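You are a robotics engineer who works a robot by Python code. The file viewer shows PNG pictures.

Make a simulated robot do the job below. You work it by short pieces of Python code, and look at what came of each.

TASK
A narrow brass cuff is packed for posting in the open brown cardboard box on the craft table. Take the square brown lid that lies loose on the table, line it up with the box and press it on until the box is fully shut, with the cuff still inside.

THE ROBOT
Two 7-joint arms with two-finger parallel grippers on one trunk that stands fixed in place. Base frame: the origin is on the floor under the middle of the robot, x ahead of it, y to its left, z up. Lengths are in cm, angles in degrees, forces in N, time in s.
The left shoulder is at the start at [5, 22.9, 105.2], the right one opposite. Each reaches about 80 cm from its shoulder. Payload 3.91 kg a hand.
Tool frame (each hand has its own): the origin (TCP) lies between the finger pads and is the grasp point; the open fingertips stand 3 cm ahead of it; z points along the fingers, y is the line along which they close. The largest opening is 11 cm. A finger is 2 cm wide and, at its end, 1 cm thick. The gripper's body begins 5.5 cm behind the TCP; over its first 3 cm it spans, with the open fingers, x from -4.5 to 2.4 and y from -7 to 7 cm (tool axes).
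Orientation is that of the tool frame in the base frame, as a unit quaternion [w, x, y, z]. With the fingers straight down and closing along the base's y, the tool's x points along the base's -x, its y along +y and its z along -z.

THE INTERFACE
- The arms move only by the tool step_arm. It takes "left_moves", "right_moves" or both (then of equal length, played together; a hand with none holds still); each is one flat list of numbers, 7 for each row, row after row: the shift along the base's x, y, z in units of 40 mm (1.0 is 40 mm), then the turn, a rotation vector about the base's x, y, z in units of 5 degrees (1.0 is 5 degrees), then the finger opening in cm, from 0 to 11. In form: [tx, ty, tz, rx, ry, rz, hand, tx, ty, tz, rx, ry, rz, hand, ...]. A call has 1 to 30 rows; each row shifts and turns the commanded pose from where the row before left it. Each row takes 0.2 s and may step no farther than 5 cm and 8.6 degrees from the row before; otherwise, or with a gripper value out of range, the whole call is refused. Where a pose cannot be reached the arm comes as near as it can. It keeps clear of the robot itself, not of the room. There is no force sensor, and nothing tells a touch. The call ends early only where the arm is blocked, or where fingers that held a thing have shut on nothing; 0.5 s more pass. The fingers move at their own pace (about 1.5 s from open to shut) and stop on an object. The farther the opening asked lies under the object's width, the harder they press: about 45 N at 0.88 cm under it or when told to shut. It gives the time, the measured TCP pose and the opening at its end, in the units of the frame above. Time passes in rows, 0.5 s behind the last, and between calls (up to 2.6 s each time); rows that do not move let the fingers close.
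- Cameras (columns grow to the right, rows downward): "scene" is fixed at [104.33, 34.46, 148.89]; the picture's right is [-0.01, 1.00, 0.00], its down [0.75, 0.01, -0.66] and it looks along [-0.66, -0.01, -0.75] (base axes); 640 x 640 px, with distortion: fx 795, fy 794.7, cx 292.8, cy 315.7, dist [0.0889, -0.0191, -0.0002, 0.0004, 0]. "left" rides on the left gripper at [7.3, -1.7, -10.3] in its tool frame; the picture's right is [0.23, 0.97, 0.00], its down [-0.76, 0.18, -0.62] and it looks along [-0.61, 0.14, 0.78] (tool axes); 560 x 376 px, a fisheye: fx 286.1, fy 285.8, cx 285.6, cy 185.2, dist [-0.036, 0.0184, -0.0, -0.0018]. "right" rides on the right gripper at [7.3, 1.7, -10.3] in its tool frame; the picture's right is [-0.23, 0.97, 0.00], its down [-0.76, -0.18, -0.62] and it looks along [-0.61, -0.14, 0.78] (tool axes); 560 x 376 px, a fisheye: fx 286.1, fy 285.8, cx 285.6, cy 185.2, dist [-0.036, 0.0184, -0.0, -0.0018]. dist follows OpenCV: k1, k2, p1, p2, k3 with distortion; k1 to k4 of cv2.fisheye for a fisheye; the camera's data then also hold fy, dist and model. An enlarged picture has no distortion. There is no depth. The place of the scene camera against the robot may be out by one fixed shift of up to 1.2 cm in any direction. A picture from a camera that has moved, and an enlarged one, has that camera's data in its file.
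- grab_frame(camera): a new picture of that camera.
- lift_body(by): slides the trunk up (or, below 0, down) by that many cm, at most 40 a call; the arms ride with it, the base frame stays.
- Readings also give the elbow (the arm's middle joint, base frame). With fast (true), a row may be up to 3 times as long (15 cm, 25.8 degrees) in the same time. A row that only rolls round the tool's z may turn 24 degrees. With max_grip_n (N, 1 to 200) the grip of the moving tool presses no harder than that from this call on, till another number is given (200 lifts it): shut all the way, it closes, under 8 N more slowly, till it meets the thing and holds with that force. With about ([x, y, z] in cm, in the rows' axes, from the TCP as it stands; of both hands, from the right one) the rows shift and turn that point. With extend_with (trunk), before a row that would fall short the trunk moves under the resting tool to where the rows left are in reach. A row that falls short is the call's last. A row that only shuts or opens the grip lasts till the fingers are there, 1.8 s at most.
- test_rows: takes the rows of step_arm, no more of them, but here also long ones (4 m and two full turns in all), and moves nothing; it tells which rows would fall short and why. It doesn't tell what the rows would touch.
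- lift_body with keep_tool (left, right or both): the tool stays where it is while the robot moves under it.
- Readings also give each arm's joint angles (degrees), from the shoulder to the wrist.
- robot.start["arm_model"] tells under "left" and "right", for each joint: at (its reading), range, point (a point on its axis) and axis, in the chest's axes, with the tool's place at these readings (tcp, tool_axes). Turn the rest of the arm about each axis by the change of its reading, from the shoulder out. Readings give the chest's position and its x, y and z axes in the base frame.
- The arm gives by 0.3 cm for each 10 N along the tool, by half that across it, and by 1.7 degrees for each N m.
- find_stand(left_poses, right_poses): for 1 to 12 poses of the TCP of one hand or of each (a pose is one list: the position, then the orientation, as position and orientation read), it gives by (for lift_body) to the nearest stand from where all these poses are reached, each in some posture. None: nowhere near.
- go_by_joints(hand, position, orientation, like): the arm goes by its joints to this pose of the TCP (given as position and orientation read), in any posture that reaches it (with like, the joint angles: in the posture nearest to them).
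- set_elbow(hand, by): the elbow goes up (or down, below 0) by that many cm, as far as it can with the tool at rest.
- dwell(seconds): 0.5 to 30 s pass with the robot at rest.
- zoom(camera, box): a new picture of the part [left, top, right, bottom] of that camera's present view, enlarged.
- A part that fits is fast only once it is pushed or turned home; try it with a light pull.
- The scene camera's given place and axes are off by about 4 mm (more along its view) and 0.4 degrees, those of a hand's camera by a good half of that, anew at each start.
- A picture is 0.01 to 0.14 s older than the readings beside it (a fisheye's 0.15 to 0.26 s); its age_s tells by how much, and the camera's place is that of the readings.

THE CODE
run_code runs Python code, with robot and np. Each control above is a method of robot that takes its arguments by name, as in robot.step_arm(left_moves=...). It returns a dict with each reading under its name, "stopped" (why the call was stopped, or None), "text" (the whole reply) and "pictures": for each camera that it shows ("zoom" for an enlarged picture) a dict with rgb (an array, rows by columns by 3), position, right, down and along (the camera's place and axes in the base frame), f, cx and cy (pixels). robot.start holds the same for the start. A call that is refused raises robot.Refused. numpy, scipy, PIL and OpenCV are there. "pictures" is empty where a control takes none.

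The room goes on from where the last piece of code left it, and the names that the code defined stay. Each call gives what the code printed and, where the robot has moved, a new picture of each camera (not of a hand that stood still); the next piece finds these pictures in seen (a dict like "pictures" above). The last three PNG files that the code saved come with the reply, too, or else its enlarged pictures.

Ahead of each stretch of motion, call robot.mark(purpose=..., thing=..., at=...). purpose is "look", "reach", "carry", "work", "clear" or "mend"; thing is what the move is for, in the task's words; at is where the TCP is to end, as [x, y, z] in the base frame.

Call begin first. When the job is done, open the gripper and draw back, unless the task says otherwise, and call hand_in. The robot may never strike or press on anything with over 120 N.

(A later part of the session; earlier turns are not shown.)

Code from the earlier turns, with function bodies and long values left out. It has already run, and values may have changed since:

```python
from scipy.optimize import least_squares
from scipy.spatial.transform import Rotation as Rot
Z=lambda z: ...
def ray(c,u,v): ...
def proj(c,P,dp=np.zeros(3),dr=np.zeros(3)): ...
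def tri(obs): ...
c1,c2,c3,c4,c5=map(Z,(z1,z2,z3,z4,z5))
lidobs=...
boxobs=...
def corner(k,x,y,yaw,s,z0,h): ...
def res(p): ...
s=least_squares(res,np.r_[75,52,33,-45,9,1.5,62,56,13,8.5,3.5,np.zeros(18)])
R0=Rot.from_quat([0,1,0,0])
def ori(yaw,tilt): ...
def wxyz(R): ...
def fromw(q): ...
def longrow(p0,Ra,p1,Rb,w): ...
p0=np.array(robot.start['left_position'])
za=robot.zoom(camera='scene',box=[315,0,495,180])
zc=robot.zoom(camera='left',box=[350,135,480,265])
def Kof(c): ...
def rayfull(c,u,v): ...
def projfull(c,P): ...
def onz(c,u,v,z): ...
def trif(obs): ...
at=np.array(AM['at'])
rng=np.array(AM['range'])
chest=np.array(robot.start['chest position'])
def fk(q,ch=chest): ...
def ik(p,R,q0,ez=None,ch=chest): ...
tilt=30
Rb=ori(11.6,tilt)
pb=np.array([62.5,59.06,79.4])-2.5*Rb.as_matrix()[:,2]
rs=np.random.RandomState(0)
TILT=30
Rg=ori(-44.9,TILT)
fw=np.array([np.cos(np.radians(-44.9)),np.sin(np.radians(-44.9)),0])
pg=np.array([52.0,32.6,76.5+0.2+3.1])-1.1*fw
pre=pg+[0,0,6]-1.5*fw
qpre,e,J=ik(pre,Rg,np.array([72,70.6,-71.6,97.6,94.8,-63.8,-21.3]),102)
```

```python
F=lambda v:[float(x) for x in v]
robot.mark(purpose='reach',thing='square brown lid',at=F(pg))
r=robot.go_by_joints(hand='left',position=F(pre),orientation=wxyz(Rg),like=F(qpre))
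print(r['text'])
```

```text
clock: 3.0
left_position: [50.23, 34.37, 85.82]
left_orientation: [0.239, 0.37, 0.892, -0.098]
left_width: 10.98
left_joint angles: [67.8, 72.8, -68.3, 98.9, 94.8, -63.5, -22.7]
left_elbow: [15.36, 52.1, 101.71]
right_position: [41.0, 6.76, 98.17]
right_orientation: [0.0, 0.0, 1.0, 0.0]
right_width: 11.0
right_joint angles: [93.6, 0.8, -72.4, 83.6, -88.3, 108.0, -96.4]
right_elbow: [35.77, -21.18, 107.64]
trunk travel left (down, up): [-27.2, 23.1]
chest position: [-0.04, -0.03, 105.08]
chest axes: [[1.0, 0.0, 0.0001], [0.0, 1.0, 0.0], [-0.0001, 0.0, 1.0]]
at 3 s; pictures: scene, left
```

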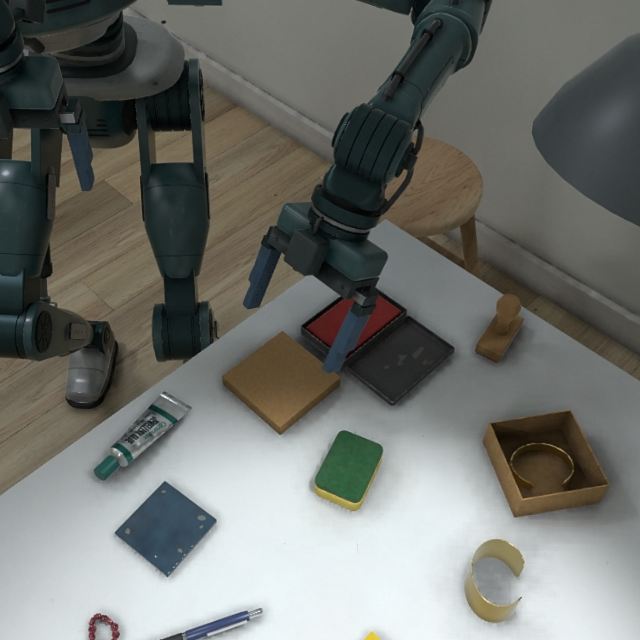

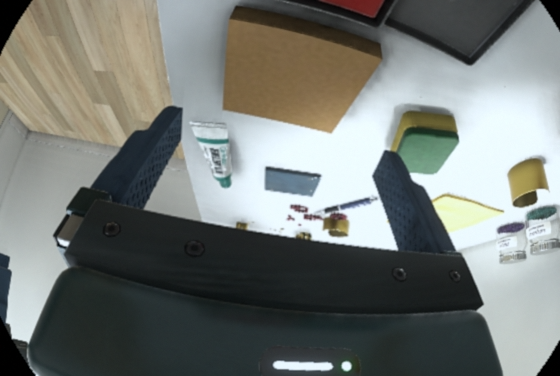

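```python
r_pre=r
z6=robot.zoom(camera='left',box=[210,0,395,150]);c6=Z(z6)
z7=robot.zoom(camera='scene',box=[210,230,410,440]);c7=Z(z7)
print(z6['text'])
print({a:b for a,b in c6.items() if a!='rgb'},c6['rgb'].shape)
for k in ('At','Bt','Ct','Dt','Ab','Bb'):
    print(k,proj(c6,corner(k,*s.x[1:5],s.x[0],s.x[5])))
```

```text
2.41 times; it has an f, cx and cy of its own
{'position': array([40.82, 41.38, 91.08]), 'right': array([ 0.551,  0.827, -0.112]), 'down': array([ 0.372, -0.123,  0.92 ]), 'along': array([ 0.747, -0.549, -0.375]), 'f': 690.4, 'cx': 223.8, 'cy': 607.4, 'age_s': 0.233} (560, 560, 3)
At [ 61.722 121.991]
Bt [501.599 240.658]
Ct [346.482 472.075]
Dt [ 68.426 413.017]
Ab [76.517 73.488]
Bb [498.977 191.863]
at 3 s; pictures: 027_zoom.png, 028_zoom.png
```

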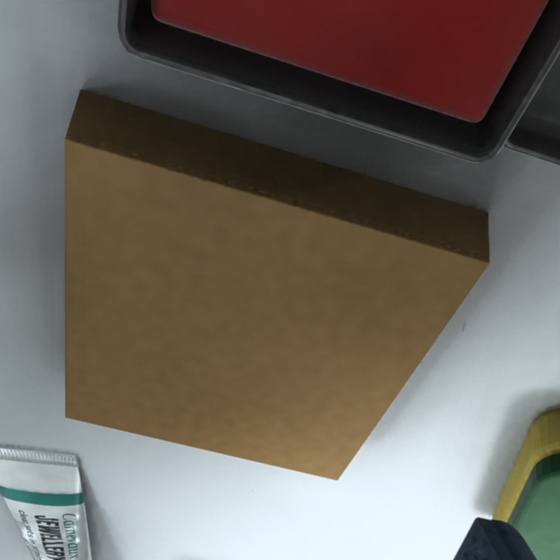

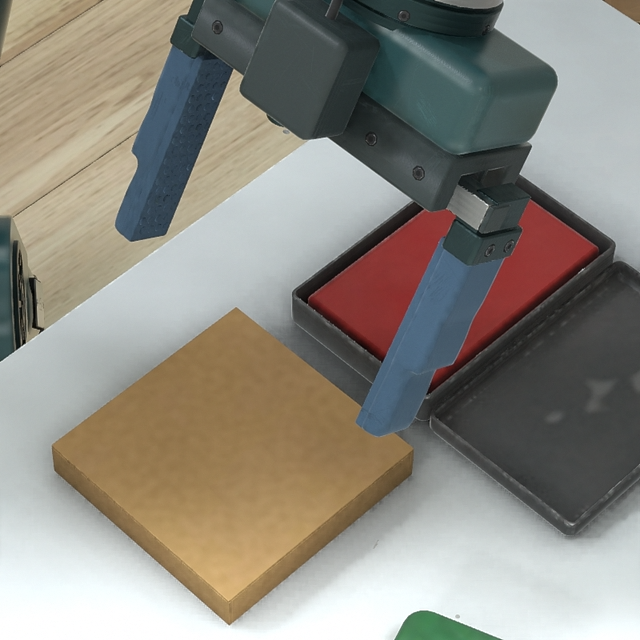

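```python
ca,cc=Z(za),Z(zc)
def pose(r,h='left'): return np.array(r[h+'_position']),fromw(r[h+'_orientation'])
for c in (c1,c2,c7,ca): c['cam']=0
for c in (c3,c4,cc): c['cam']=1;c['st']=0
c6['cam']=1;c6['st']=1;c5['cam']=2
ST=[pose(robot.start),pose(r_pre)]
def projE(c,P,e,se=None):
    P=np.asarray(P,float)
    if c['cam']==1 and se is not None:   # undo the pose reading's error
        pt=ST[c['st']][0];d=se[c['st']]
        P=pt+Rot.from_rotvec(np.radians(d[3:])).inv().apply(P-pt-d[:3])
    M=np.array([c['right'],c['down'],c['along']])
    x=(P-c['position'])@M.T-e[c['cam'],:3]
    x=Rot.from_rotvec(np.radians(e[c['cam'],3:])).apply(x)
    return np.stack([c['cx']+c['f']*x[...,0]/x[...,2],c['cy']+c['f']*x[...,1]/x[...,2]],-1)
lidobs2={k:list(v) for k,v in lidobs.items()}
for k,uv in {'At':(65,139),'Bt':(489.5,263),'Ct':(338,480),'Dt':(65.5,417),'Ab':(81,89),'Bb':(488,212)}.items(): lidobs2[k].append((c6,*uv))
fobs=[(ca,0,-1,-1,98,509),(ca,0,-1,1,495,512),(ca,0,1,1,487,472),(c7,1,-1,-1,131,241),(c7,1,1,-1,166,235),(c7,1,-1,1,357,425),
      (c3,0,1,-1,213,186),(c3,0,-1,-1,214,348),(cc,0,1,1,122,103),(cc,0,-1,1,76,190)]
def res2(p):
    r=[];zt=p[0];e=p[11:29].reshape(3,6);fg=p[29:32];se=p[32:].reshape(-1,6)
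    for o,q in ((lidobs2,p[1:6]),(boxobs,p[6:11])):
        for k,v in o.items():
            P=corner(k,q[0],q[1],q[2],q[3],zt,q[4])
            for c,u,w in v: r+=list((projE(c,P,e,se)-[u,w])/1.0)
    for c,st,a,b,u,w in fobs:
        P=ST[st][0]+se[st,:3]+(Rot.from_rotvec(np.radians(se[st,3:]))*ST[st][1]).apply([a*fg[0],b*fg[1],fg[2]])
        r+=list((projE(c,P,e,se)-[u,w])/(2 if c['cam']==0 else 4))
    r+=list(e[0,:3]/0.7)+list(e[0,3:]/0.3)
    for i in (1,2): r+=list(e[i,:3]/0.2)+list(e[i,3:]/0.2)
    r+=list((fg-[1,5.49,3])/[0.15,0.1,0.1])+list((se/[.04,.04,.04,.1,.1,.1]).ravel())
    return np.array(r)
s2=least_squares(res2,np.r_[s.x[:11],np.zeros(18),1,5.5,3,np.zeros(12)])
print(s2.x[:11]);print(s2.x[11:29].reshape(3,6),s2.x[29:32]);print(s2.x[32:]);print(s2.fun.round(1))
print(np.sqrt(np.diag(np.linalg.inv(s2.jac.T@s2.jac)))[:11])
```

```text
[ 76.24   52.283  32.419 -45.119   9.274   1.531  62.727  58.909  11.526   8.753   3.518]
[[-0.279 -0.136  0.095  0.533 -0.08  -0.163]
 [-0.019 -0.007 -0.205  0.13  -0.124  0.234]
 [-0.112  0.089  0.328  0.043  0.25  -0.219]] [0.964 5.589 2.802]
[ 0.015 -0.04   0.041 -0.052 -0.088 -0.274 -0.024  0.048 -0.033 -0.072  0.156  0.304]
[-0.2  1.3 -0.5  0.3  0.7  0.8  0.2  0.8  1.3 -0.7  0.5 -0.1 -0.   0.7  0.7 -2.7 -2.  -0.6 -1.2 -0.5  0.1 -0.1  0.9 -1.2 -0.7 -3.  -1.2 -1.2  1.1
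  0.8  0.4  0.3 -0.6  0.1 -0.8  1.8 -0.5  1.3  0.8 -0.4  0.4 -0.9  0.6  0.   0.8 -0.3 -0.2  1.1 -0.3  0.7 -0.1 -0.5  0.3 -0.2 -0.9  0.3  1.4 -0.5
 -0.3  0.2 -0.2  0.4  0.2 -1.  -0.1  0.4  0.3  0.9 -0.6 -0.5 -0.2  0.   0.3 -0.7 -0.5  0.7  0.1  0.9  0.1 -0.1  1.   1.9  1.1  1.3  1.7 -0.2 -0.5
  0.4 -0.6  0.2 -0.7  0.4 -1.1  0.7 -0.4 -0.2  0.1  1.8 -0.3 -0.5 -0.1 -0.  -1.   0.7 -0.6  1.2 -0.6  0.4  1.6  0.2  1.3 -1.1 -0.2  1.  -2.   0.4
 -1.   1.  -0.5 -0.9 -2.7 -0.6  1.2 -0.8 -0.7  1.6  3. ]
[0.1   0.051 0.047 0.122 0.027 0.019 0.086 0.075 0.134 0.026 0.024]
at 3 s; pictures: none, as the robot has not moved
```

```python
def rows_from(poses,widths):
    out=[]
    for (pa,Ra),(pb_,Rb_),w in zip(poses[:-1],poses[1:],widths):
        out+=longrow(np.array(pa),Ra,pb_,Rb_,w)
    return F(out)
def ease(n):
    t=np.linspace(0,1,n+1);return t*t*(3-2*t)
def line(pa,Ra,pb_,Rb_,n):
    rv=(Rb_*Ra.inv()).as_rotvec()
    return [(np.array(pa)+(np.array(pb_)-pa)*u,Rot.from_rotvec(rv*u)*Ra) for u in ease(n)]
Rg2=ori(-45.1,TILT);fw=np.array([np.cos(np.radians(-45.1)),np.sin(np.radians(-45.1)),0])
pg=np.array([52.28,32.42,79.55])-1.05*fw
pc,Rc=pose(r_pre)
print(np.degrees((Rc*Rg.inv()).as_rotvec()),pc-pre)
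robot.mark(purpose='reach',thing='square brown lid',at=F(pg))
r=robot.step_arm(left_moves=rows_from(line(pre,Rg,pg,Rg2,7),[11]*7))
print(r['text'],pg)
r_g=r
z8=robot.zoom(camera='left',box=[130,20,450,260]);c8=Z(z8)
z9=robot.zoom(camera='scene',box=[205,300,355,450]);c9=Z(z9)
```

```text
[ 0.117 -0.047 -0.126] [ 0.072 -0.065  0.02 ]
clock: 4.7
left_position: [51.38, 33.19, 79.43]
left_orientation: [0.239, 0.37, 0.892, -0.1]
left_width: 10.98
left_joint angles: [61.8, 68.2, -70.5, 94.8, 90.9, -56.1, -23.7]
left_elbow: [16.9, 51.02, 99.29]
right_position: [41.0, 6.77, 98.16]
right_orientation: [0.0, 0.0, 1.0, 0.0]
right_width: 11.0
right_joint angles: [93.6, 0.8, -72.4, 83.6, -88.3, 108.0, -96.4]
right_elbow: [35.77, -21.18, 107.64]
left joints allow a turn about the tool's z of: [140.0, -190.0]
trunk travel left (down, up): [-27.2, 23.1]
chest position: [-0.03, -0.03, 105.08]
chest axes: [[1.0, 0.0, 0.0], [0.0, 1.0, -0.0001], [0.0, 0.0001, 1.0]] [51.539 33.164 79.55 ]
at 5 s; pictures: scene, left, 030_zoom.png, 031_zoom.png
```

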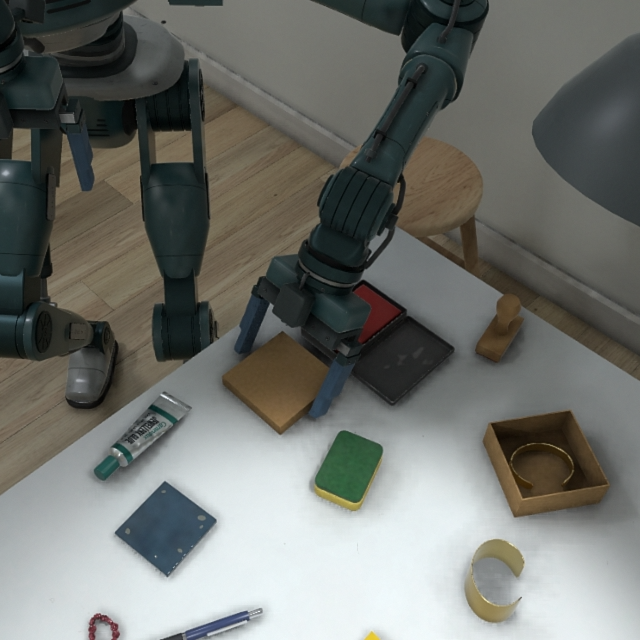

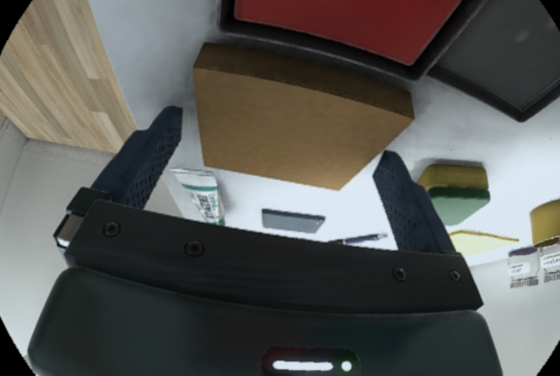

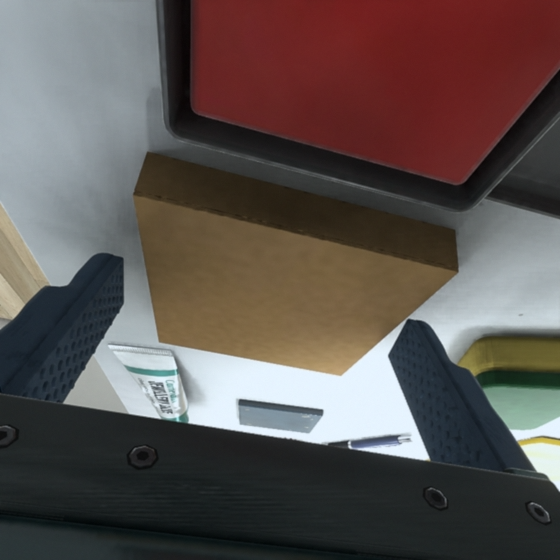

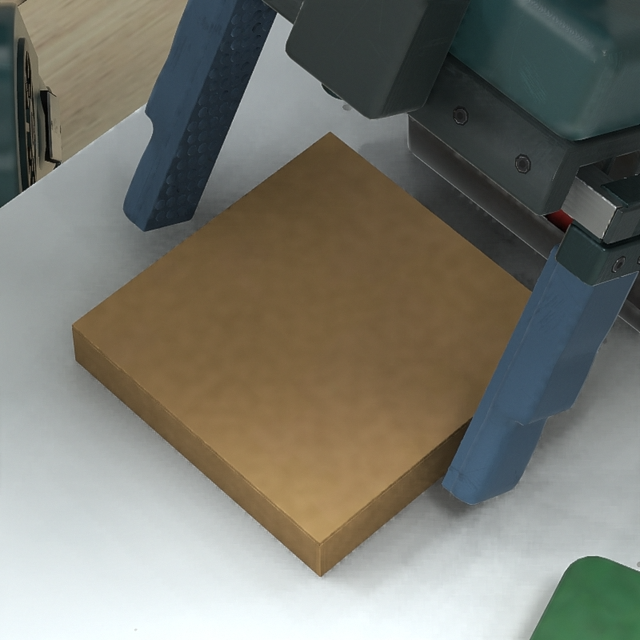

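```python
ST=[pose(robot.start),pose(r_pre),pose(r_g)]
c8['cam']=1;c8['st']=2;c9['cam']=0
for k,uv in {'At':(134,194),'Bt':(458.5,271),'Ct':(341,375),'Dt':(159,342),'Ab':(147,151),'Bb':(456,230)}.items(): lidobs2[k].append((c8,*uv))
fobs+=[(c9,2,-1,-1,143,231),(c9,2,1,-1,192,220),(c9,2,-1,1,442,486)]
def res2(p):
    r=[];zt=p[0];e=p[11:29].reshape(3,6);fg=p[29:32];se=p[32:].reshape(-1,6)
    for o,q in ((lidobs2,p[1:6]),(boxobs,p[6:11])):
        for k,v in o.items():
            P=corner(k,q[0],q[1],q[2],q[3],zt,q[4])
            for c,u,w in v: r+=list((projE(c,P,e,se)-[u,w])/1.0)
    for c,st,a,b,u,w in fobs:
        P=ST[st][0]+se[st,:3]+(Rot.from_rotvec(np.radians(se[st,3:]))*ST[st][1]).apply([a*fg[0],b*fg[1],fg[2]])
        r+=list((projE(c,P,e,se)-[u,w])/(2 if c['cam']==0 else 4))
    r+=list(e[0,:3]/0.7)+list(e[0,3:]/0.3)
    for i in (1,2): r+=list(e[i,:3]/0.2)+list(e[i,3:]/0.25)
    r+=list((fg-[1,5.49,3])/[0.15,0.1,0.1])+list((se/[.07,.07,.07,.25,.25,.25]).ravel())
    return np.array(r)
s2=least_squares(res2,np.r_[s.x[:11],np.zeros(18),1,5.5,3,np.zeros(18)])
print(s2.x[:11]);print(s2.x[11:29].reshape(3,6),s2.x[29:32]);print(s2.x[32:].reshape(-1,6));print(s2.fun.round(1))
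se=s2.x[32:].reshape(-1,6)
pt=ST[2][0]+se[2,:3];Rt=Rot.from_rotvec(np.radians(se[2,3:]))*ST[2][1]
RL=Rot.from_euler('z',s2.x[3],degrees=True);pL=np.r_[s2.x[1:3],s2.x[0]]
for a in (-1,1):
    for b in (-1,1): print(a,b,RL.inv().apply(pt+Rt.apply(np.array([a,b,1])*s2.x[29:32])-pL))
```

```text
[ 76.049  52.285  32.443 -44.994   9.293   1.529  62.746  58.983  11.538   8.767   3.536]
[[-0.157  0.035  0.045  0.492 -0.013 -0.147]
 [-0.113 -0.028 -0.127  0.029 -0.314  0.122]
 [-0.124  0.014  0.367  0.073  0.296 -0.145]] [0.966 5.601 2.913]
[[ 0.001  0.003  0.045 -0.149 -0.111 -0.3  ]
 [-0.057  0.138 -0.12  -0.107  0.291  0.55 ]
 [ 0.031 -0.118  0.109  0.027 -0.041 -0.043]]
[-0.4  1.6 -0.7  0.2  0.5  0.9  1.1 -0.2 -1.1 -0.3  1.4 -0.9  0.8 -0.4  0.2  0.4  0.6 -2.4  0.3  0.4 -1.5 -0.5 -0.8  0.1  0.4 -0.3 -0.  -0.7 -0.4
  0.6 -0.5 -2.4 -1.2 -1.2  0.2  0.8 -0.6 -0.  -0.   0.3 -0.7  0.2  0.   1.2 -0.1  0.6 -0.4  1.   0.9 -0.6  0.2 -0.1 -0.9  0.4  0.8  0.5  0.8 -0.2
  0.4  1.  -0.3  0.7  0.2 -0.3  0.4 -0.2 -0.8 -0.1  1.3 -0.5  0.   0.2 -0.4  0.2  0.3 -0.7 -0.1  0.4 -0.   0.5 -0.6 -0.2 -0.4  0.2  0.4 -0.4 -0.7
  0.2  0.1  0.7  0.1 -0.3  1.2  2.2  1.2  1.5  2.4 -0.1  0.1 -0.  -0.1 -0.1 -0.1  0.  -0.5  0.4 -0.8 -0.2 -1.2 -0.9 -1.  -1.2 -0.2  0.1  0.1  1.6
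 -0.  -0.5 -0.6 -0.1 -0.6  0.1 -1.3  0.5 -0.6  0.1  1.8  0.3  1.2 -0.6 -0.2  1.1 -0.9  0.   0.   0.6 -0.6 -0.4 -1.2 -0.8  2.  -1.7 -0.4  1.2  2.2
  0.4 -1.7  1.6  0.1 -0.2 -0.2]
-1 -1 [ 1.219 -5.782  1.457]
-1 1 [1.245 5.421 1.449]
1 -1 [-0.454 -5.778  0.489]
1 1 [-0.428  5.424  0.481]
at 5 s; pictures: none, as the robot has not moved
```

```python
side=np.array([-fw[1],fw[0],0])
pg2=pg+0.15*side+[0,0,-0.2]
robot.mark(purpose='reach',thing='square brown lid',at=F(pg2))
r=robot.step_arm(left_moves=F(longrow(pg,Rg2,pg2,Rg2,0)+[0,0,0,0,0,0,0]*3),max_grip_n=18)
print(r['text'])
r_c=r
z10=robot.zoom(camera='left',box=[130,20,450,260]);c10=Z(z10)
z11=robot.zoom(camera='scene',box=[205,300,355,450]);c11=Z(z11)
```

```text
clock: 5.9
left_position: [51.48, 33.35, 79.29]
left_orientation: [0.239, 0.369, 0.893, -0.099]
left_width: 9.24
left_joint angles: [61.6, 68.0, -70.5, 94.4, 91.0, -56.0, -24.0]
left_elbow: [17.15, 50.72, 99.41]
right_position: [41.0, 6.77, 98.16]
right_orientation: [0.0, 0.0, 1.0, 0.0]
right_width: 11.0
right_joint angles: [93.6, 0.8, -72.4, 83.6, -88.3, 108.0, -96.4]
right_elbow: [35.77, -21.18, 107.64]
left joints allow a turn about the tool's z of: [140.0, -190.0]
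trunk travel left (down, up): [-27.2, 23.1]
chest position: [-0.03, -0.03, 105.07]
chest axes: [[1.0, 0.0, 0.0], [0.0, 1.0, 0.0], [0.0, 0.0, 1.0]]
at 6 s; pictures: scene, left, 034_zoom.png, 035_zoom.png
```

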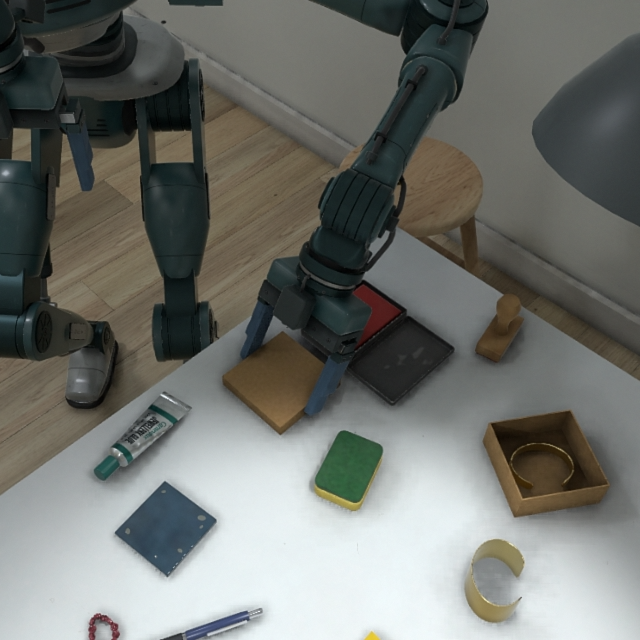

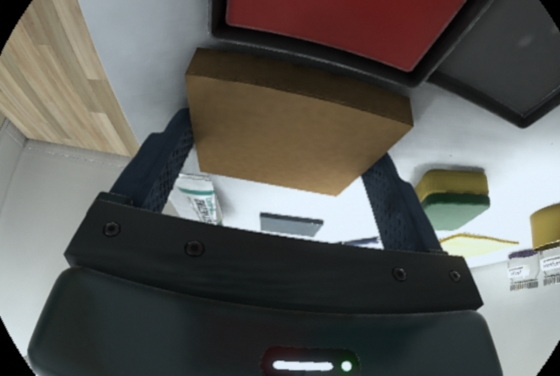

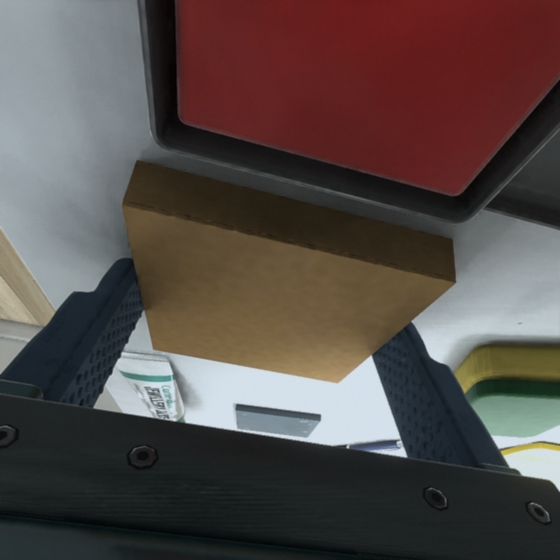

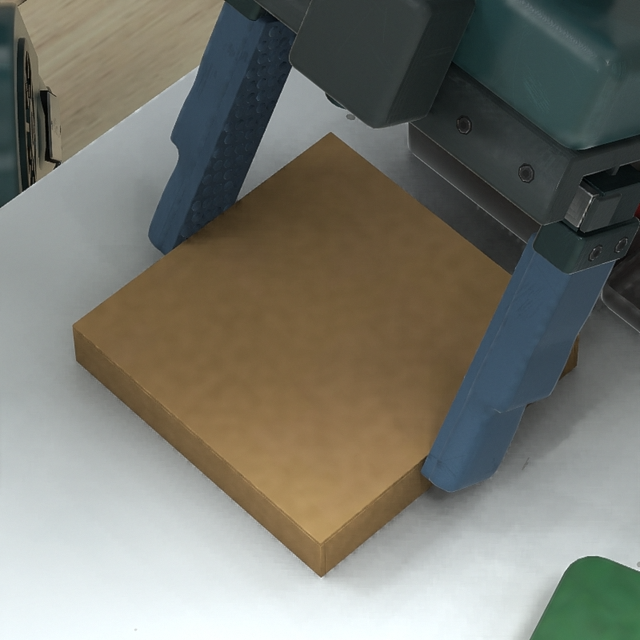

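```python
yb=11.54
Rb=ori(yb-0.1,TILT);fb=np.array([np.cos(np.radians(yb)),np.sin(np.radians(yb)),0]);sb=np.array([-fb[1],fb[0],0])
off=Rot.from_euler('z',45,degrees=True).apply(pg2-np.array([52.30,32.45,pg2[2]]));print(off)
ph=np.array([62.72,58.98,pg2[2]+3.53+1.5])+off[0]*fb+0.5*off[1]*sb
def bez(P,u):
    P=[np.array(x,float) for x in P]
    while len(P)>1: P=[a+(b-a)*u for a,b in zip(P[:-1],P[1:])]
    return P[0]
ctrl=[pg2,pg2+[0,0,6],pg2+[0,0,9],ph+[0,0,3],ph+[0,0,2.5],ph]
n=18;poses=[]
for u in 0.5*ease(n)+0.5*np.linspace(0,1,n+1):
    p=bez(ctrl,u);k=float(bez([0,0,0,1,1,1],u))
    poses.append((p,ori(-45.1+(yb-0.1+45.1)*k,TILT)))
rows=rows_from(poses,[0]*n)
print(np.array([p for p,_ in poses]),np.abs(np.array(rows).reshape(-1,7)).max(0))
t=robot.test_rows(left_moves=rows);print(t['text'])
if 'fall short' not in t['text'] or 'no row' in t['text'].lower():
    robot.mark(purpose='carry',thing='square brown lid',at=F(ph))
    r=robot.step_arm(left_moves=rows);print(r['text'],ph);r_h=r
    z12=robot.zoom(camera='left',box=[160,0,440,220]);c12=Z(z12)
    z13=robot.zoom(camera='scene',box=[470,370,630,530]);c13=Z(z13)
```

```text
[-1.043  0.116  0.   ]
[[51.645 33.27  79.35 ]
 [51.648 33.278 80.286]
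 [51.68  33.357 81.37 ]
 [51.79  33.639 82.515]
 [52.047 34.292 83.638]
 [52.515 35.483 84.663]
 [53.234 37.313 85.533]
 [54.204 39.784 86.211]
 [55.378 42.772 86.679]
 [56.666 46.049 86.943]
 [57.954 49.327 87.021]
 [59.128 52.314 86.94 ]
 [60.098 54.785 86.732]
 [60.817 56.615 86.427]
 [61.285 57.806 86.051]
 [61.542 58.459 85.631]
 [61.652 58.741 85.192]
 [61.684 58.82  84.763]
 [61.687 58.828 84.38 ]] [0.322 0.819 0.286 0.    0.    1.45  0.   ]
every row is in reach
clock: 9.8
left_position: [61.77, 59.01, 84.54]
left_orientation: [0.26, -0.096, 0.961, 0.025]
left_width: 9.25
left_joint angles: [75.1, 54.9, -67.1, 41.3, 78.9, -60.4, -4.7]
left_elbow: [24.08, 47.29, 101.27]
right_position: [41.0, 6.78, 98.16]
right_orientation: [0.0, 0.0, 1.0, 0.0]
right_width: 11.0
right_joint angles: [93.6, 0.8, -72.4, 83.6, -88.3, 107.9, -96.4]
right_elbow: [35.77, -21.18, 107.64]
left joints allow a turn about the tool's z of: [160.0, -170.0]
trunk travel left (down, up): [-27.2, 23.1]
chest position: [-0.03, -0.02, 105.1]
chest axes: [[1.0, 0.0, 0.0], [0.0, 1.0, -0.0001], [0.0, 0.0001, 1.0]] [61.687 58.828 84.38 ]
at 10 s; pictures: scene, left, 039_zoom.png, 040_zoom.png
```

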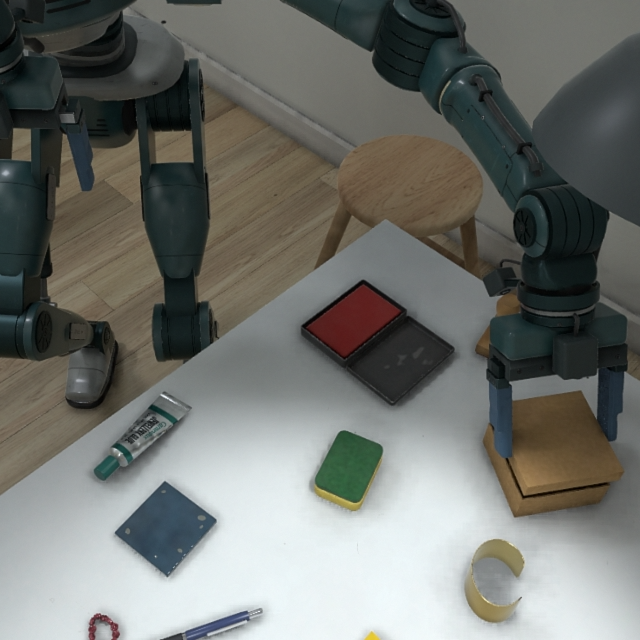

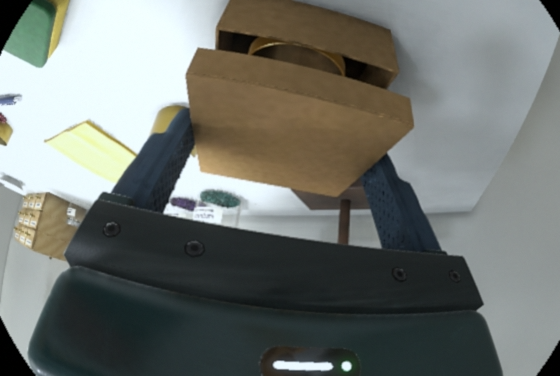

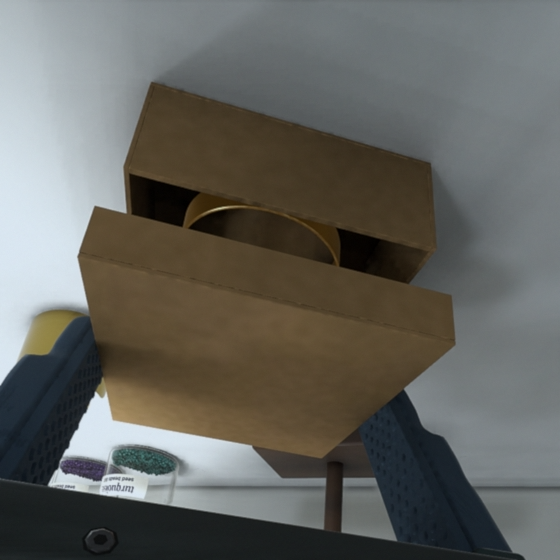

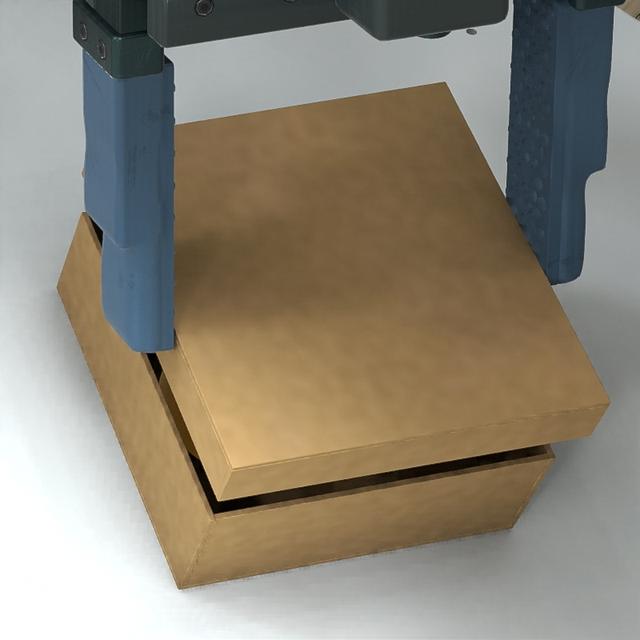

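```python
z14=robot.zoom(camera='left',box=[170,0,265,95]);c14=Z(z14)
z15=robot.zoom(camera='left',box=[335,20,450,135]);c15=Z(z15)
z16=robot.zoom(camera='scene',box=[505,420,630,530]);c16=Z(z16)
```

```text
at 10 s; pictures: 042_zoom.png, 043_zoom.png, 044_zoom.png
```

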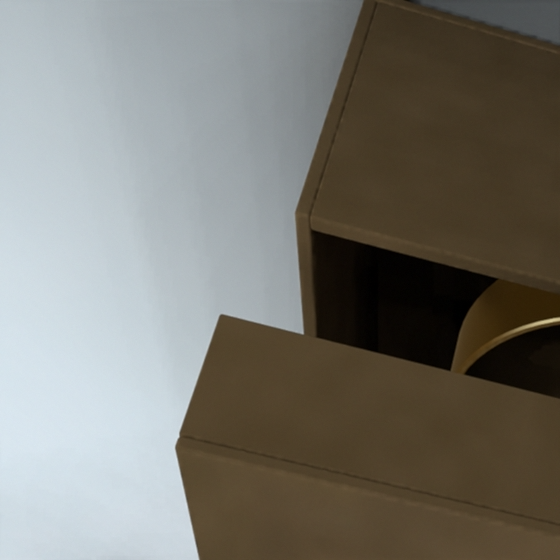

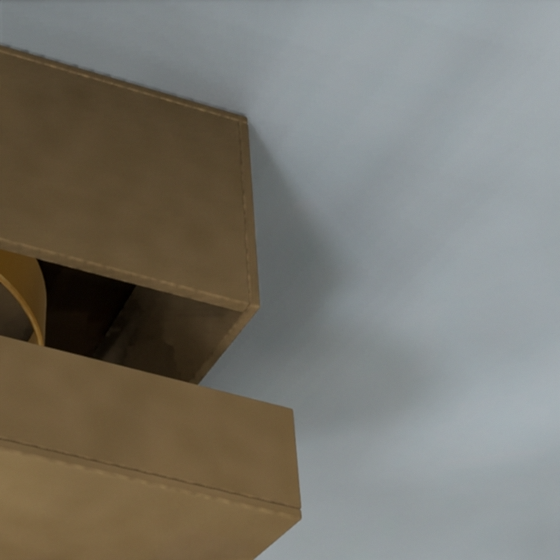

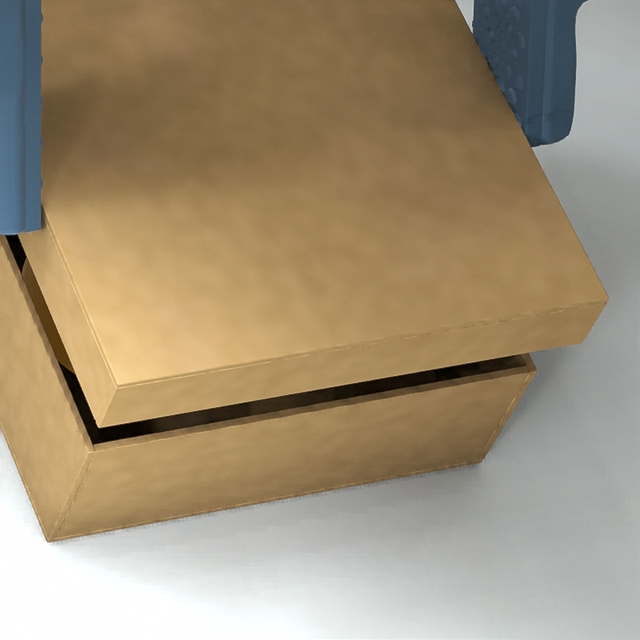

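```python
for c in (c12,c14,c15): c['cam']=1
for c in (c13,c16): c['cam']=0
LO=[(c12,'At',78.5,257),(c12,'Bt',455.5,344),(c12,'Ct',322,458),(c12,'Dt',113,420),(c12,'Ab',95,206),(c12,'Bb',452,295),
    (c14,'At',175.5,446),(c14,'Ab',221.5,314),(c15,'Bt',301.5,517),(c15,'Bb',293,408),
    (c13,'Bt',445,82),(c13,'Ct',610,402),(c13,'Dt',231,468),(c13,'Cb',591,435),(c13,'Db',219,501),
    (c16,'Ct',608,299),(c16,'Dt',116,385),(c16,'Cb',583,342),(c16,'Db',99,428)]
BO=[(c12,'At',124,166),(c12,'Bt',436.5,249),(c12,'Ab',151,82),(c12,'Bb',431,162),
    (c14,'At',296,211),(c15,'Bt',260,307),(c15,'Bb',247.5,118),
    (c13,'At',83,211),(c13,'Ab',57,287),(c13,'Ct',555,457),(c13,'Dt',212,520),(c13,'Cb',513,527),(c13,'Db',180,589),
    (c16,'Ct',537,370),(c16,'Dt',90,452),(c16,'Cb',481,462),(c16,'Db',49,542)]
BO0=[(c,k,u,v) for k,l in boxobs.items() for c,u,v in l if c is c2]
def lidpt(k,p):
    RB=Rot.from_euler('z',p[2],degrees=True)
    return np.r_[p[0],p[1],p[3]+p[5]]+RB.apply(p[8:11]+Rot.from_rotvec(np.radians(p[11:14])).apply(corner(k,0,0,0,p[6],0,p[7])))
def boxpt(k,p): return corner(k,p[0],p[1],p[2],p[4],p[3],p[5])
e2=s2.x[11:29].reshape(3,6)
def prior(p):
    e=p[14:].reshape(2,6)
    return list((e[0]-e2[0])/[.3,.3,.3,.2,.2,.2])+list((e[1]-e2[1])/[.25,.25,.25,.5,.5,.5])+[(p[3]-76.1)/0.2,(p[6]-9.28)/0.03,(p[7]-1.52)/0.03]
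def relfit(LO,BO):
    def f(p):
        e=p[14:].reshape(2,6);r=[]
        for c,k,u,v in LO: r+=list(projE(c,lidpt(k,p),e)-[u,v])
        for c,k,u,v in BO: r+=list(projE(c,boxpt(k,p),e)-[u,v])
        return np.array(r+prior(p))
    so=least_squares(f,np.r_[62.7,59,11.5,76.1,8.76,3.53,9.28,1.52,0,0,1.5,0,0,0,e2[:2].ravel()])
    sd=np.sqrt(np.diag(np.linalg.inv(so.jac.T@so.jac)))
    print('box',so.x[:6],'lid',so.x[6:8]);print('rel',so.x[8:14],'+-',sd[8:14]);print(so.x[14:].reshape(2,6));print(so.fun.round(1))
    return so
s3=relfit(LO,BO+BO0)
```

```text
box [62.548 58.93  11.547 76.042  8.762  3.561] lid [9.276 1.555]
rel [ 0.11  -0.06   1.689 -0.071  0.068 -0.317] +- [0.01  0.009 0.014 0.113 0.165 0.073]
[[-0.177 -0.063  0.095  0.451  0.024 -0.116]
 [-0.136  0.064 -0.085 -0.193 -0.287 -0.107]]
[-0.8 -1.  -0.  -0.1 -0.7 -0.8 -0.5 -0.6 -0.3 -0.4 -0.7 -0.   0.9 -0.4 -0.7  0.2  0.2 -0.2 -0.7  0.7  0.8 -1.4  0.8  0.2  1.7  0.4 -0.7  0.3 -1.1
  0.   0.9 -0.2  1.5  0.  -0.7 -0.1 -0.7 -0.6 -0.4  0.5  0.8 -0.3 -0.2 -0.5 -0.1  1.3  0.   1.1  1.5 -0.5 -0.1 -0.3 -0.2  2.5  0.9  0.7  0.2 -0.2
 -1.2 -0.  -0.2  0.  -0.3 -0.  -0.4 -0.1 -1.   0.   0.6 -0.9 -0.4 -0.3  0.   0.7  0.4  0.1  1.  -0.7 -0.5 -0.3  0.4 -0.1 -1.2  0.2 -0.7  0.3 -0.1
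 -0.3  0.2 -0.2  0.2  0.2 -0.1  0.4  0.2 -0.4  0.1 -0.5 -0.3 -0.1  1.2]
at 10 s; pictures: none, as the robot has not moved
```

```python
rel=s3.x[8:14]
d=-rel[0]*fb-rel[1]*sb+[0,0,-(rel[2]-0.3)]
Rb2=Rot.from_euler('z',-rel[5],degrees=True)*Rb
ph2=ph+d
robot.mark(purpose='carry',thing='square brown lid',at=F(ph2))
r=robot.step_arm(left_moves=rows_from(line(ph,Rb,ph2,Rb2,4),[0]*4));print(r['text'],ph2);r_h2=r
def shots():
    a=Z(robot.zoom(camera='left',box=[160,0,440,220]));a['cam']=1
    b=Z(robot.zoom(camera='scene',box=[470,370,630,530]));b['cam']=0
    c=Z(robot.zoom(camera='scene',box=[505,420,630,530]));c['cam']=0
    return a,b,c
c17,c18,c19=shots()
```

```text
clock: 10.9
left_position: [61.59, 58.92, 82.97]
left_orientation: [0.259, -0.099, 0.96, 0.026]
left_width: 9.25
left_joint angles: [73.3, 54.7, -66.8, 41.1, 79.0, -58.7, -4.4]
left_elbow: [23.74, 46.85, 100.35]
right_position: [41.0, 6.77, 98.16]
right_orientation: [0.0, 0.0, 1.0, 0.0]
right_width: 11.0
right_joint angles: [93.6, 0.8, -72.4, 83.6, -88.3, 107.9, -96.4]
right_elbow: [35.77, -21.18, 107.64]
left joints allow a turn about the tool's z of: [160.0, -170.0]
trunk travel left (down, up): [-27.2, 23.1]
chest position: [-0.03, -0.03, 105.1]
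chest axes: [[1.0, 0.0, 0.0], [0.0, 1.0, 0.0], [0.0, 0.0, 1.0]] [61.567 58.865 82.991]
at 11 s; pictures: scene, left, 046_zoom.png, 047_zoom.png, 048_zoom.png
```

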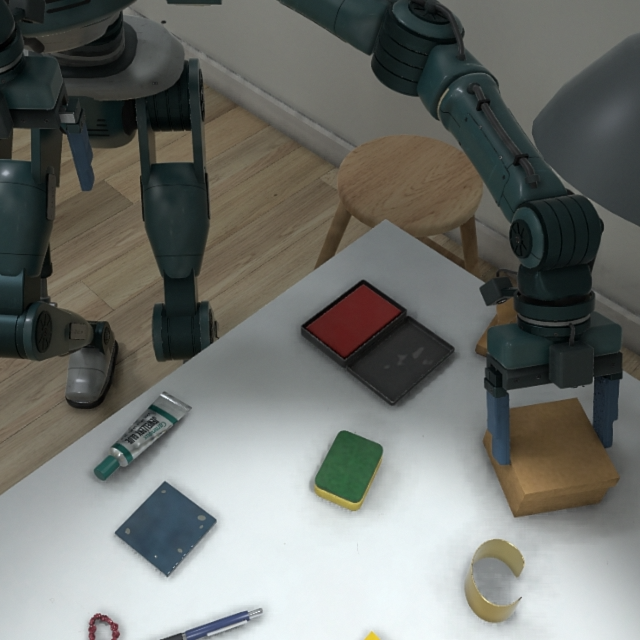

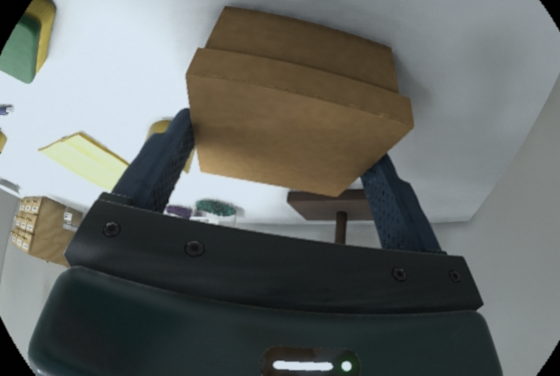

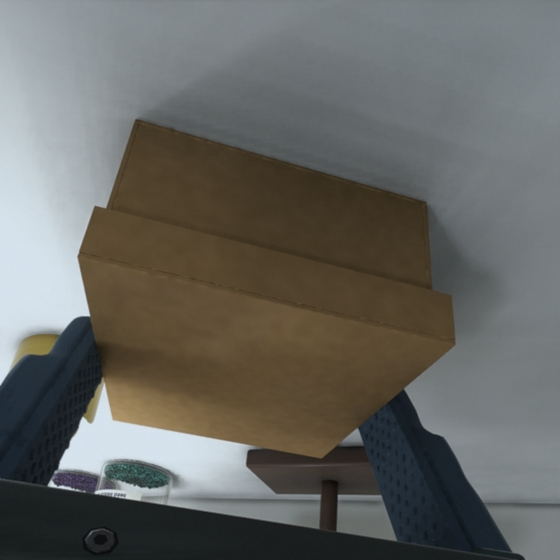

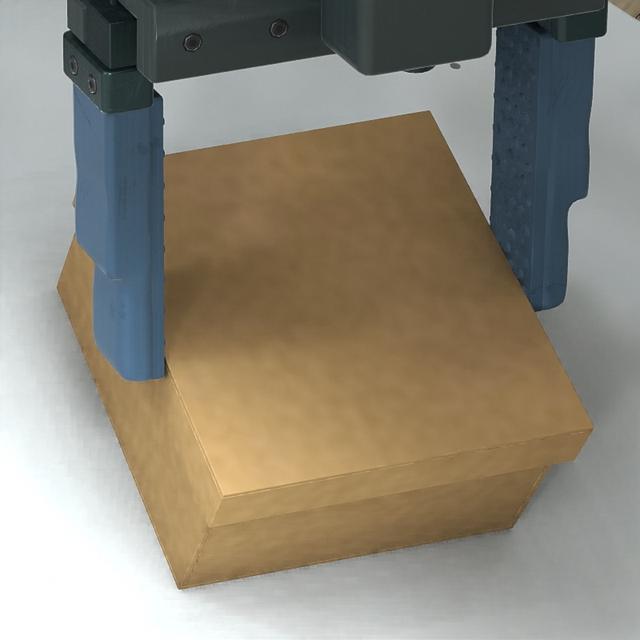

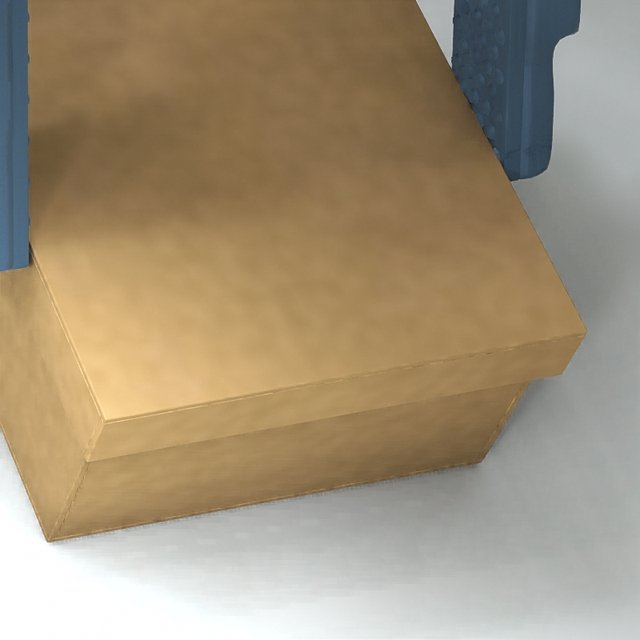

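```python
def lidhand(c): return [(c,k,u,v) for cc_,k,u,v in LO if cc_ is c12]
BS=[o for o in BO if o[0]['cam']==0]+BO0
LO2=lidhand(c17)+[(c18,'Bt',429.5,110),(c18,'Ct',594,427),(c18,'Dt',221.5,495),(c18,'Cb',576,459.5),(c18,'Db',209,528),
   (c19,'Ct',587,332),(c19,'Dt',104,420),(c19,'Cb',562,374),(c19,'Db',86,462)]
BO2=[(c17,'Ab',136,119),(c17,'Bb',427,202)]
s4=relfit(LO2,BO2+BS)
e=s4.x[14:].reshape(2,6)
for k in 'AB':
    a=projE(c17,boxpt(k+'b',s4.x),e);b=projE(c17,boxpt(k+'t',s4.x),e);print(k,a,b)
```

```text
box [62.701 59.106 11.594 76.103  8.757  3.565] lid [9.282 1.544]
rel [-0.014  0.054  0.15   0.153 -0.387  0.005] +- [0.015 0.015 0.031 0.174 0.239 0.093]
[[-0.136  0.029  0.104  0.482 -0.079 -0.034]
 [-0.14  -0.002 -0.113  0.213 -0.174 -0.326]]
[-0.2 -0.7  0.4 -0.2 -0.5 -0.4 -0.4  0.   0.1  0.4 -0.5  0.4  0.3  0.2  0.3  0.3  0.9  0.6 -1.2  0.2 -0.6 -0.5  0.5 -0.5  0.2  0.3  0.2 -0.4 -0.1
 -0.3  0.   0.8  0.8 -0.3 -0.1  2.1  0.6  0.4  0.5 -0.2 -0.8 -0.  -0.3  0.1 -0.3  0.   0.1 -0.1 -0.4 -0.   0.5 -0.7 -0.4 -0.3  0.1  0.3  0.4 -0.2
  1.4 -0.7  0.  -0.3  0.1 -0.4 -1.3  0.3 -0.7  0.4  0.1 -0.   0.2 -0.  -0.3  0.6 -0.1  0.1  0.1  0.4  0.3 -0.9  0.   0.1  0.8]
A [136.045 119.768] [106.308 214.98 ]
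B [427.795 201.693] [434.176 295.614]
at 11 s; pictures: none, as the robot has not moved
```

```python
pa_=ph2-0.045*sb+0.015*fb
seq=[ph2,pa_+[0,0,-0.06],pa_+[0,0,-0.22],pa_+[0,0,-0.5],pa_+[0,0,-0.85],pa_+[0,0,-1.2],pa_+[0,0,-1.5]+0.02*fb,pa_+[0,0,-1.75]+0.05*fb,pa_+[0,0,-1.9]+0.07*fb]
ph3=seq[-1]
robot.mark(purpose='work',thing='square brown lid, pressed on the box',at=F(ph3))
r=robot.step_arm(left_moves=rows_from([(p,Rb2) for p in seq],[0]*8));print(r['text'],ph3);r_h3=r
c20,c21,c22=shots()
```

```text
clock: 12.7
left_position: [61.65, 58.76, 81.51]
left_orientation: [0.259, -0.099, 0.96, 0.025]
left_width: 9.25
left_joint angles: [71.6, 53.9, -66.4, 40.0, 79.2, -57.0, -4.8]
left_elbow: [23.98, 46.65, 99.78]
right_position: [40.95, 6.73, 98.19]
right_orientation: [0.001, 0.0, 1.0, 0.0]
right_width: 11.0
right_joint angles: [93.6, 0.8, -72.4, 83.6, -88.3, 107.9, -96.4]
right_elbow: [35.77, -21.18, 107.64]
left joints allow a turn about the tool's z of: [160.0, -180.0]
trunk travel left (down, up): [-27.2, 23.1]
chest position: [-0.08, -0.07, 105.11]
chest axes: [[1.0, 0.0, 0.0007], [0.0, 1.0, 0.0006], [-0.0007, -0.0006, 1.0]] [61.66  58.838 81.091]
at 13 s; pictures: scene, left, 051_zoom.png, 052_zoom.png, 053_zoom.png
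```

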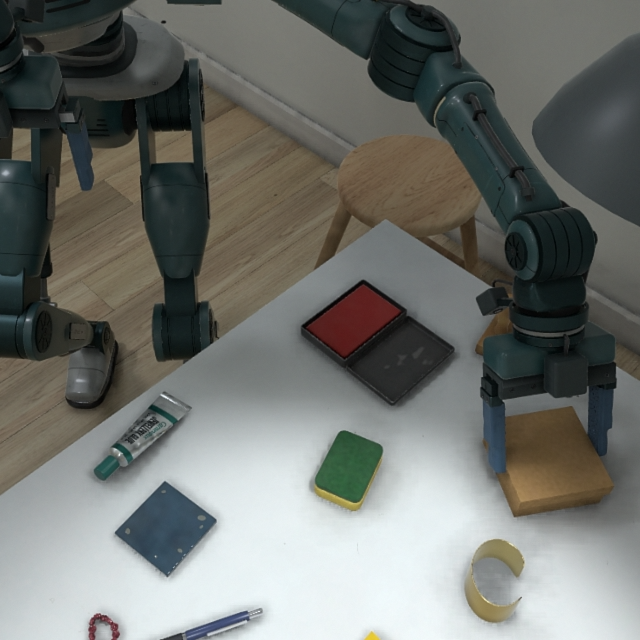

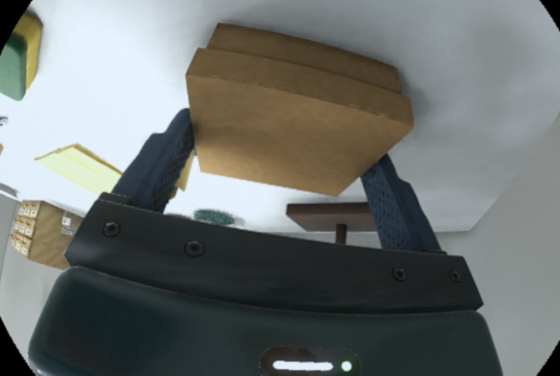

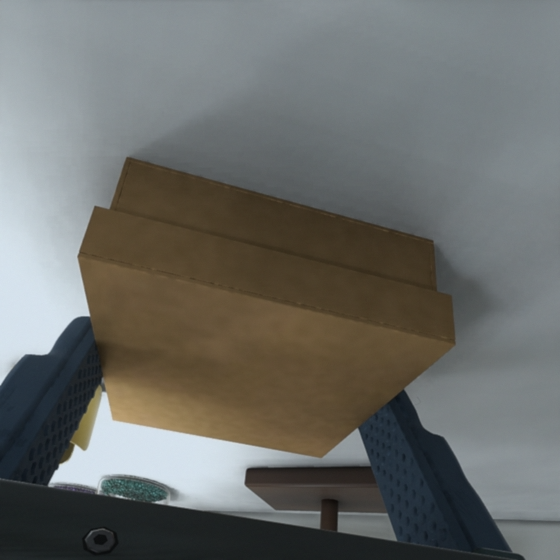

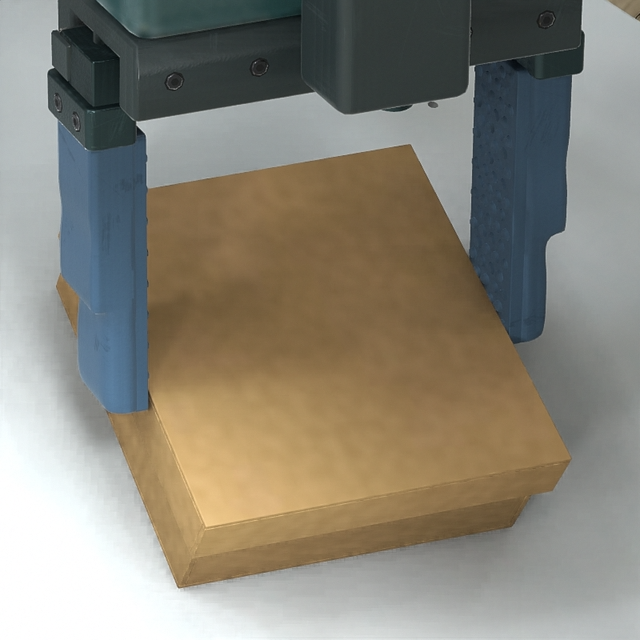

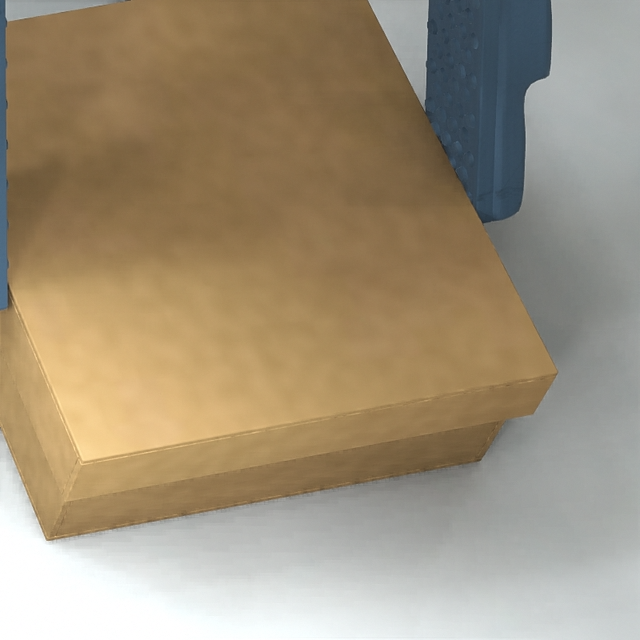

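```python
LO3=lidhand(c20)+[(c21,'Bt',410.5,144),(c21,'Ct',571,458),(c21,'Dt',204,527),(c21,'Cb',553,490),(c21,'Db',192,559),
   (c22,'Ct',558,372),(c22,'Dt',81,461),(c22,'Cb',534,414),(c22,'Db',65,502)]
BO3=[(c20,'Ab',127,156.5),(c20,'Bb',434,239.5)]
s5=relfit(LO3,BO3+BS)
# wall thickness of the box and the lid's top plate from the earlier close views
e=s3.x[14:].reshape(2,6)
a=projE(c14,lidpt('At',s3.x),e);b=projE(c14,lidpt('Ab',s3.x),e);print(a,b)
a=projE(c15,lidpt('Bt',s3.x),e);b=projE(c15,lidpt('Bb',s3.x),e);print(a,b)
c23=Z(robot.zoom(camera='left',box=[170,5,265,100]));c24=Z(robot.zoom(camera='left',box=[345,45,440,140]))
```

```text
box [62.643 59.023 11.63  76.16   8.764  3.564] lid [9.276 1.549]
rel [ 0.002 -0.04  -1.35   0.344 -0.546  0.068] +- [0.015 0.014 0.029 0.178 0.24  0.093]
[[-0.199 -0.028  0.044  0.468 -0.052 -0.007]
 [-0.084 -0.126 -0.044  0.319 -0.115 -0.408]]
[-0.4 -0.8  0.4  0.1 -0.4 -0.2 -0.3 -0.   0.1  0.1 -0.3  0.4 -0.1  0.4  0.6  0.5  1.1  0.2 -0.1  0.2 -0.3 -0.7 -0.   0.1  0.6  0.4 -0.3 -0.7 -0.7
 -0.1  0.6  0.8  0.1 -0.6 -0.2  2.1  0.5  0.4  0.5 -0.2 -0.8 -0.  -0.2  0.1 -0.3  0.   0.1 -0.1 -0.5 -0.   0.6 -0.8 -0.4 -0.3  0.   0.2  0.4 -0.2
  1.4 -0.7 -0.1 -0.3  0.  -0.5 -1.2  0.3 -0.7  0.3 -0.1 -0.2 -0.  -0.1 -0.2  0.7  0.1 -0.4  0.3  0.6  0.4 -1.1  0.3 -0.1  1. ]
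[176.433 445.595] [220.8   314.182]
[301.666 516.799] [292.324 408.739]
at 13 s; pictures: 055_zoom.png, 056_zoom.png
```

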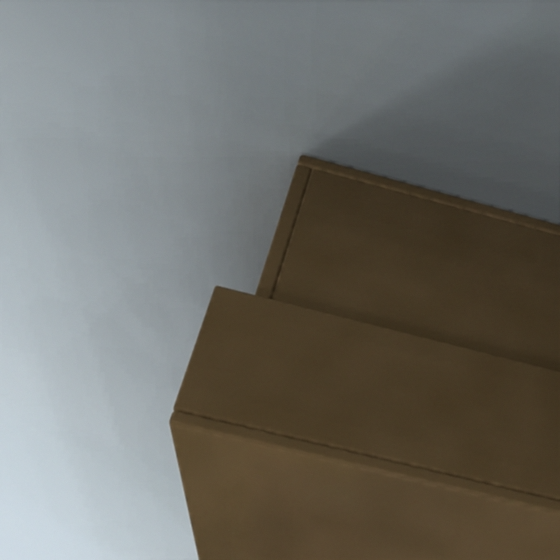

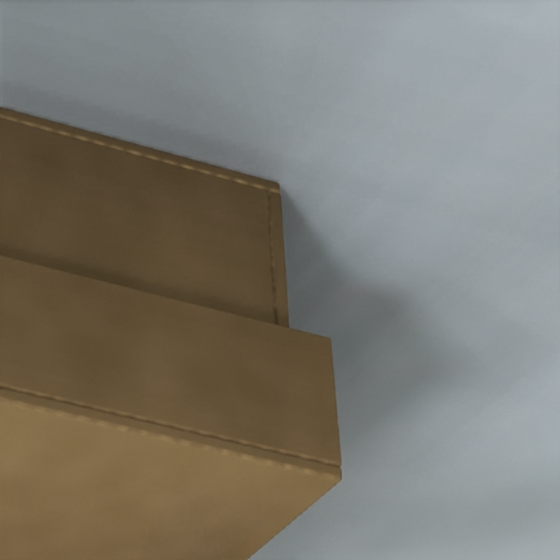

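```python
ph4=ph3+[0,0,-0.25]+0.02*fb
robot.mark(purpose='work',thing='square brown lid, pressed home',at=F(ph4))
r=robot.step_arm(left_moves=rows_from(line(ph3,Rb2,ph4,Rb2,2),[0]*2));print(r['text'],ph4)
c25,c26,c27=shots()
```

```text
clock: 13.3
left_position: [61.68, 58.76, 81.5]
left_orientation: [0.259, -0.099, 0.96, 0.025]
left_width: 9.25
left_joint angles: [71.6, 53.7, -66.4, 39.5, 79.2, -57.0, -5.1]
left_elbow: [23.99, 46.93, 99.61]
right_position: [41.06, 6.65, 98.15]
right_orientation: [0.001, 0.0, 1.0, 0.001]
right_width: 11.0
right_joint angles: [93.6, 0.8, -72.4, 83.6, -88.3, 107.9, -96.4]
right_elbow: [35.77, -21.18, 107.64]
left joints allow a turn about the tool's z of: [160.0, -180.0]
trunk travel left (down, up): [-27.2, 23.1]
chest position: [-0.01, -0.07, 105.08]
chest axes: [[1.0, 0.0, 0.0012], [0.0, 1.0, 0.0009], [-0.0012, -0.0009, 1.0]] [61.679 58.842 80.841]
at 13 s; pictures: scene, 058_zoom.png, 059_zoom.png, 060_zoom.png
```

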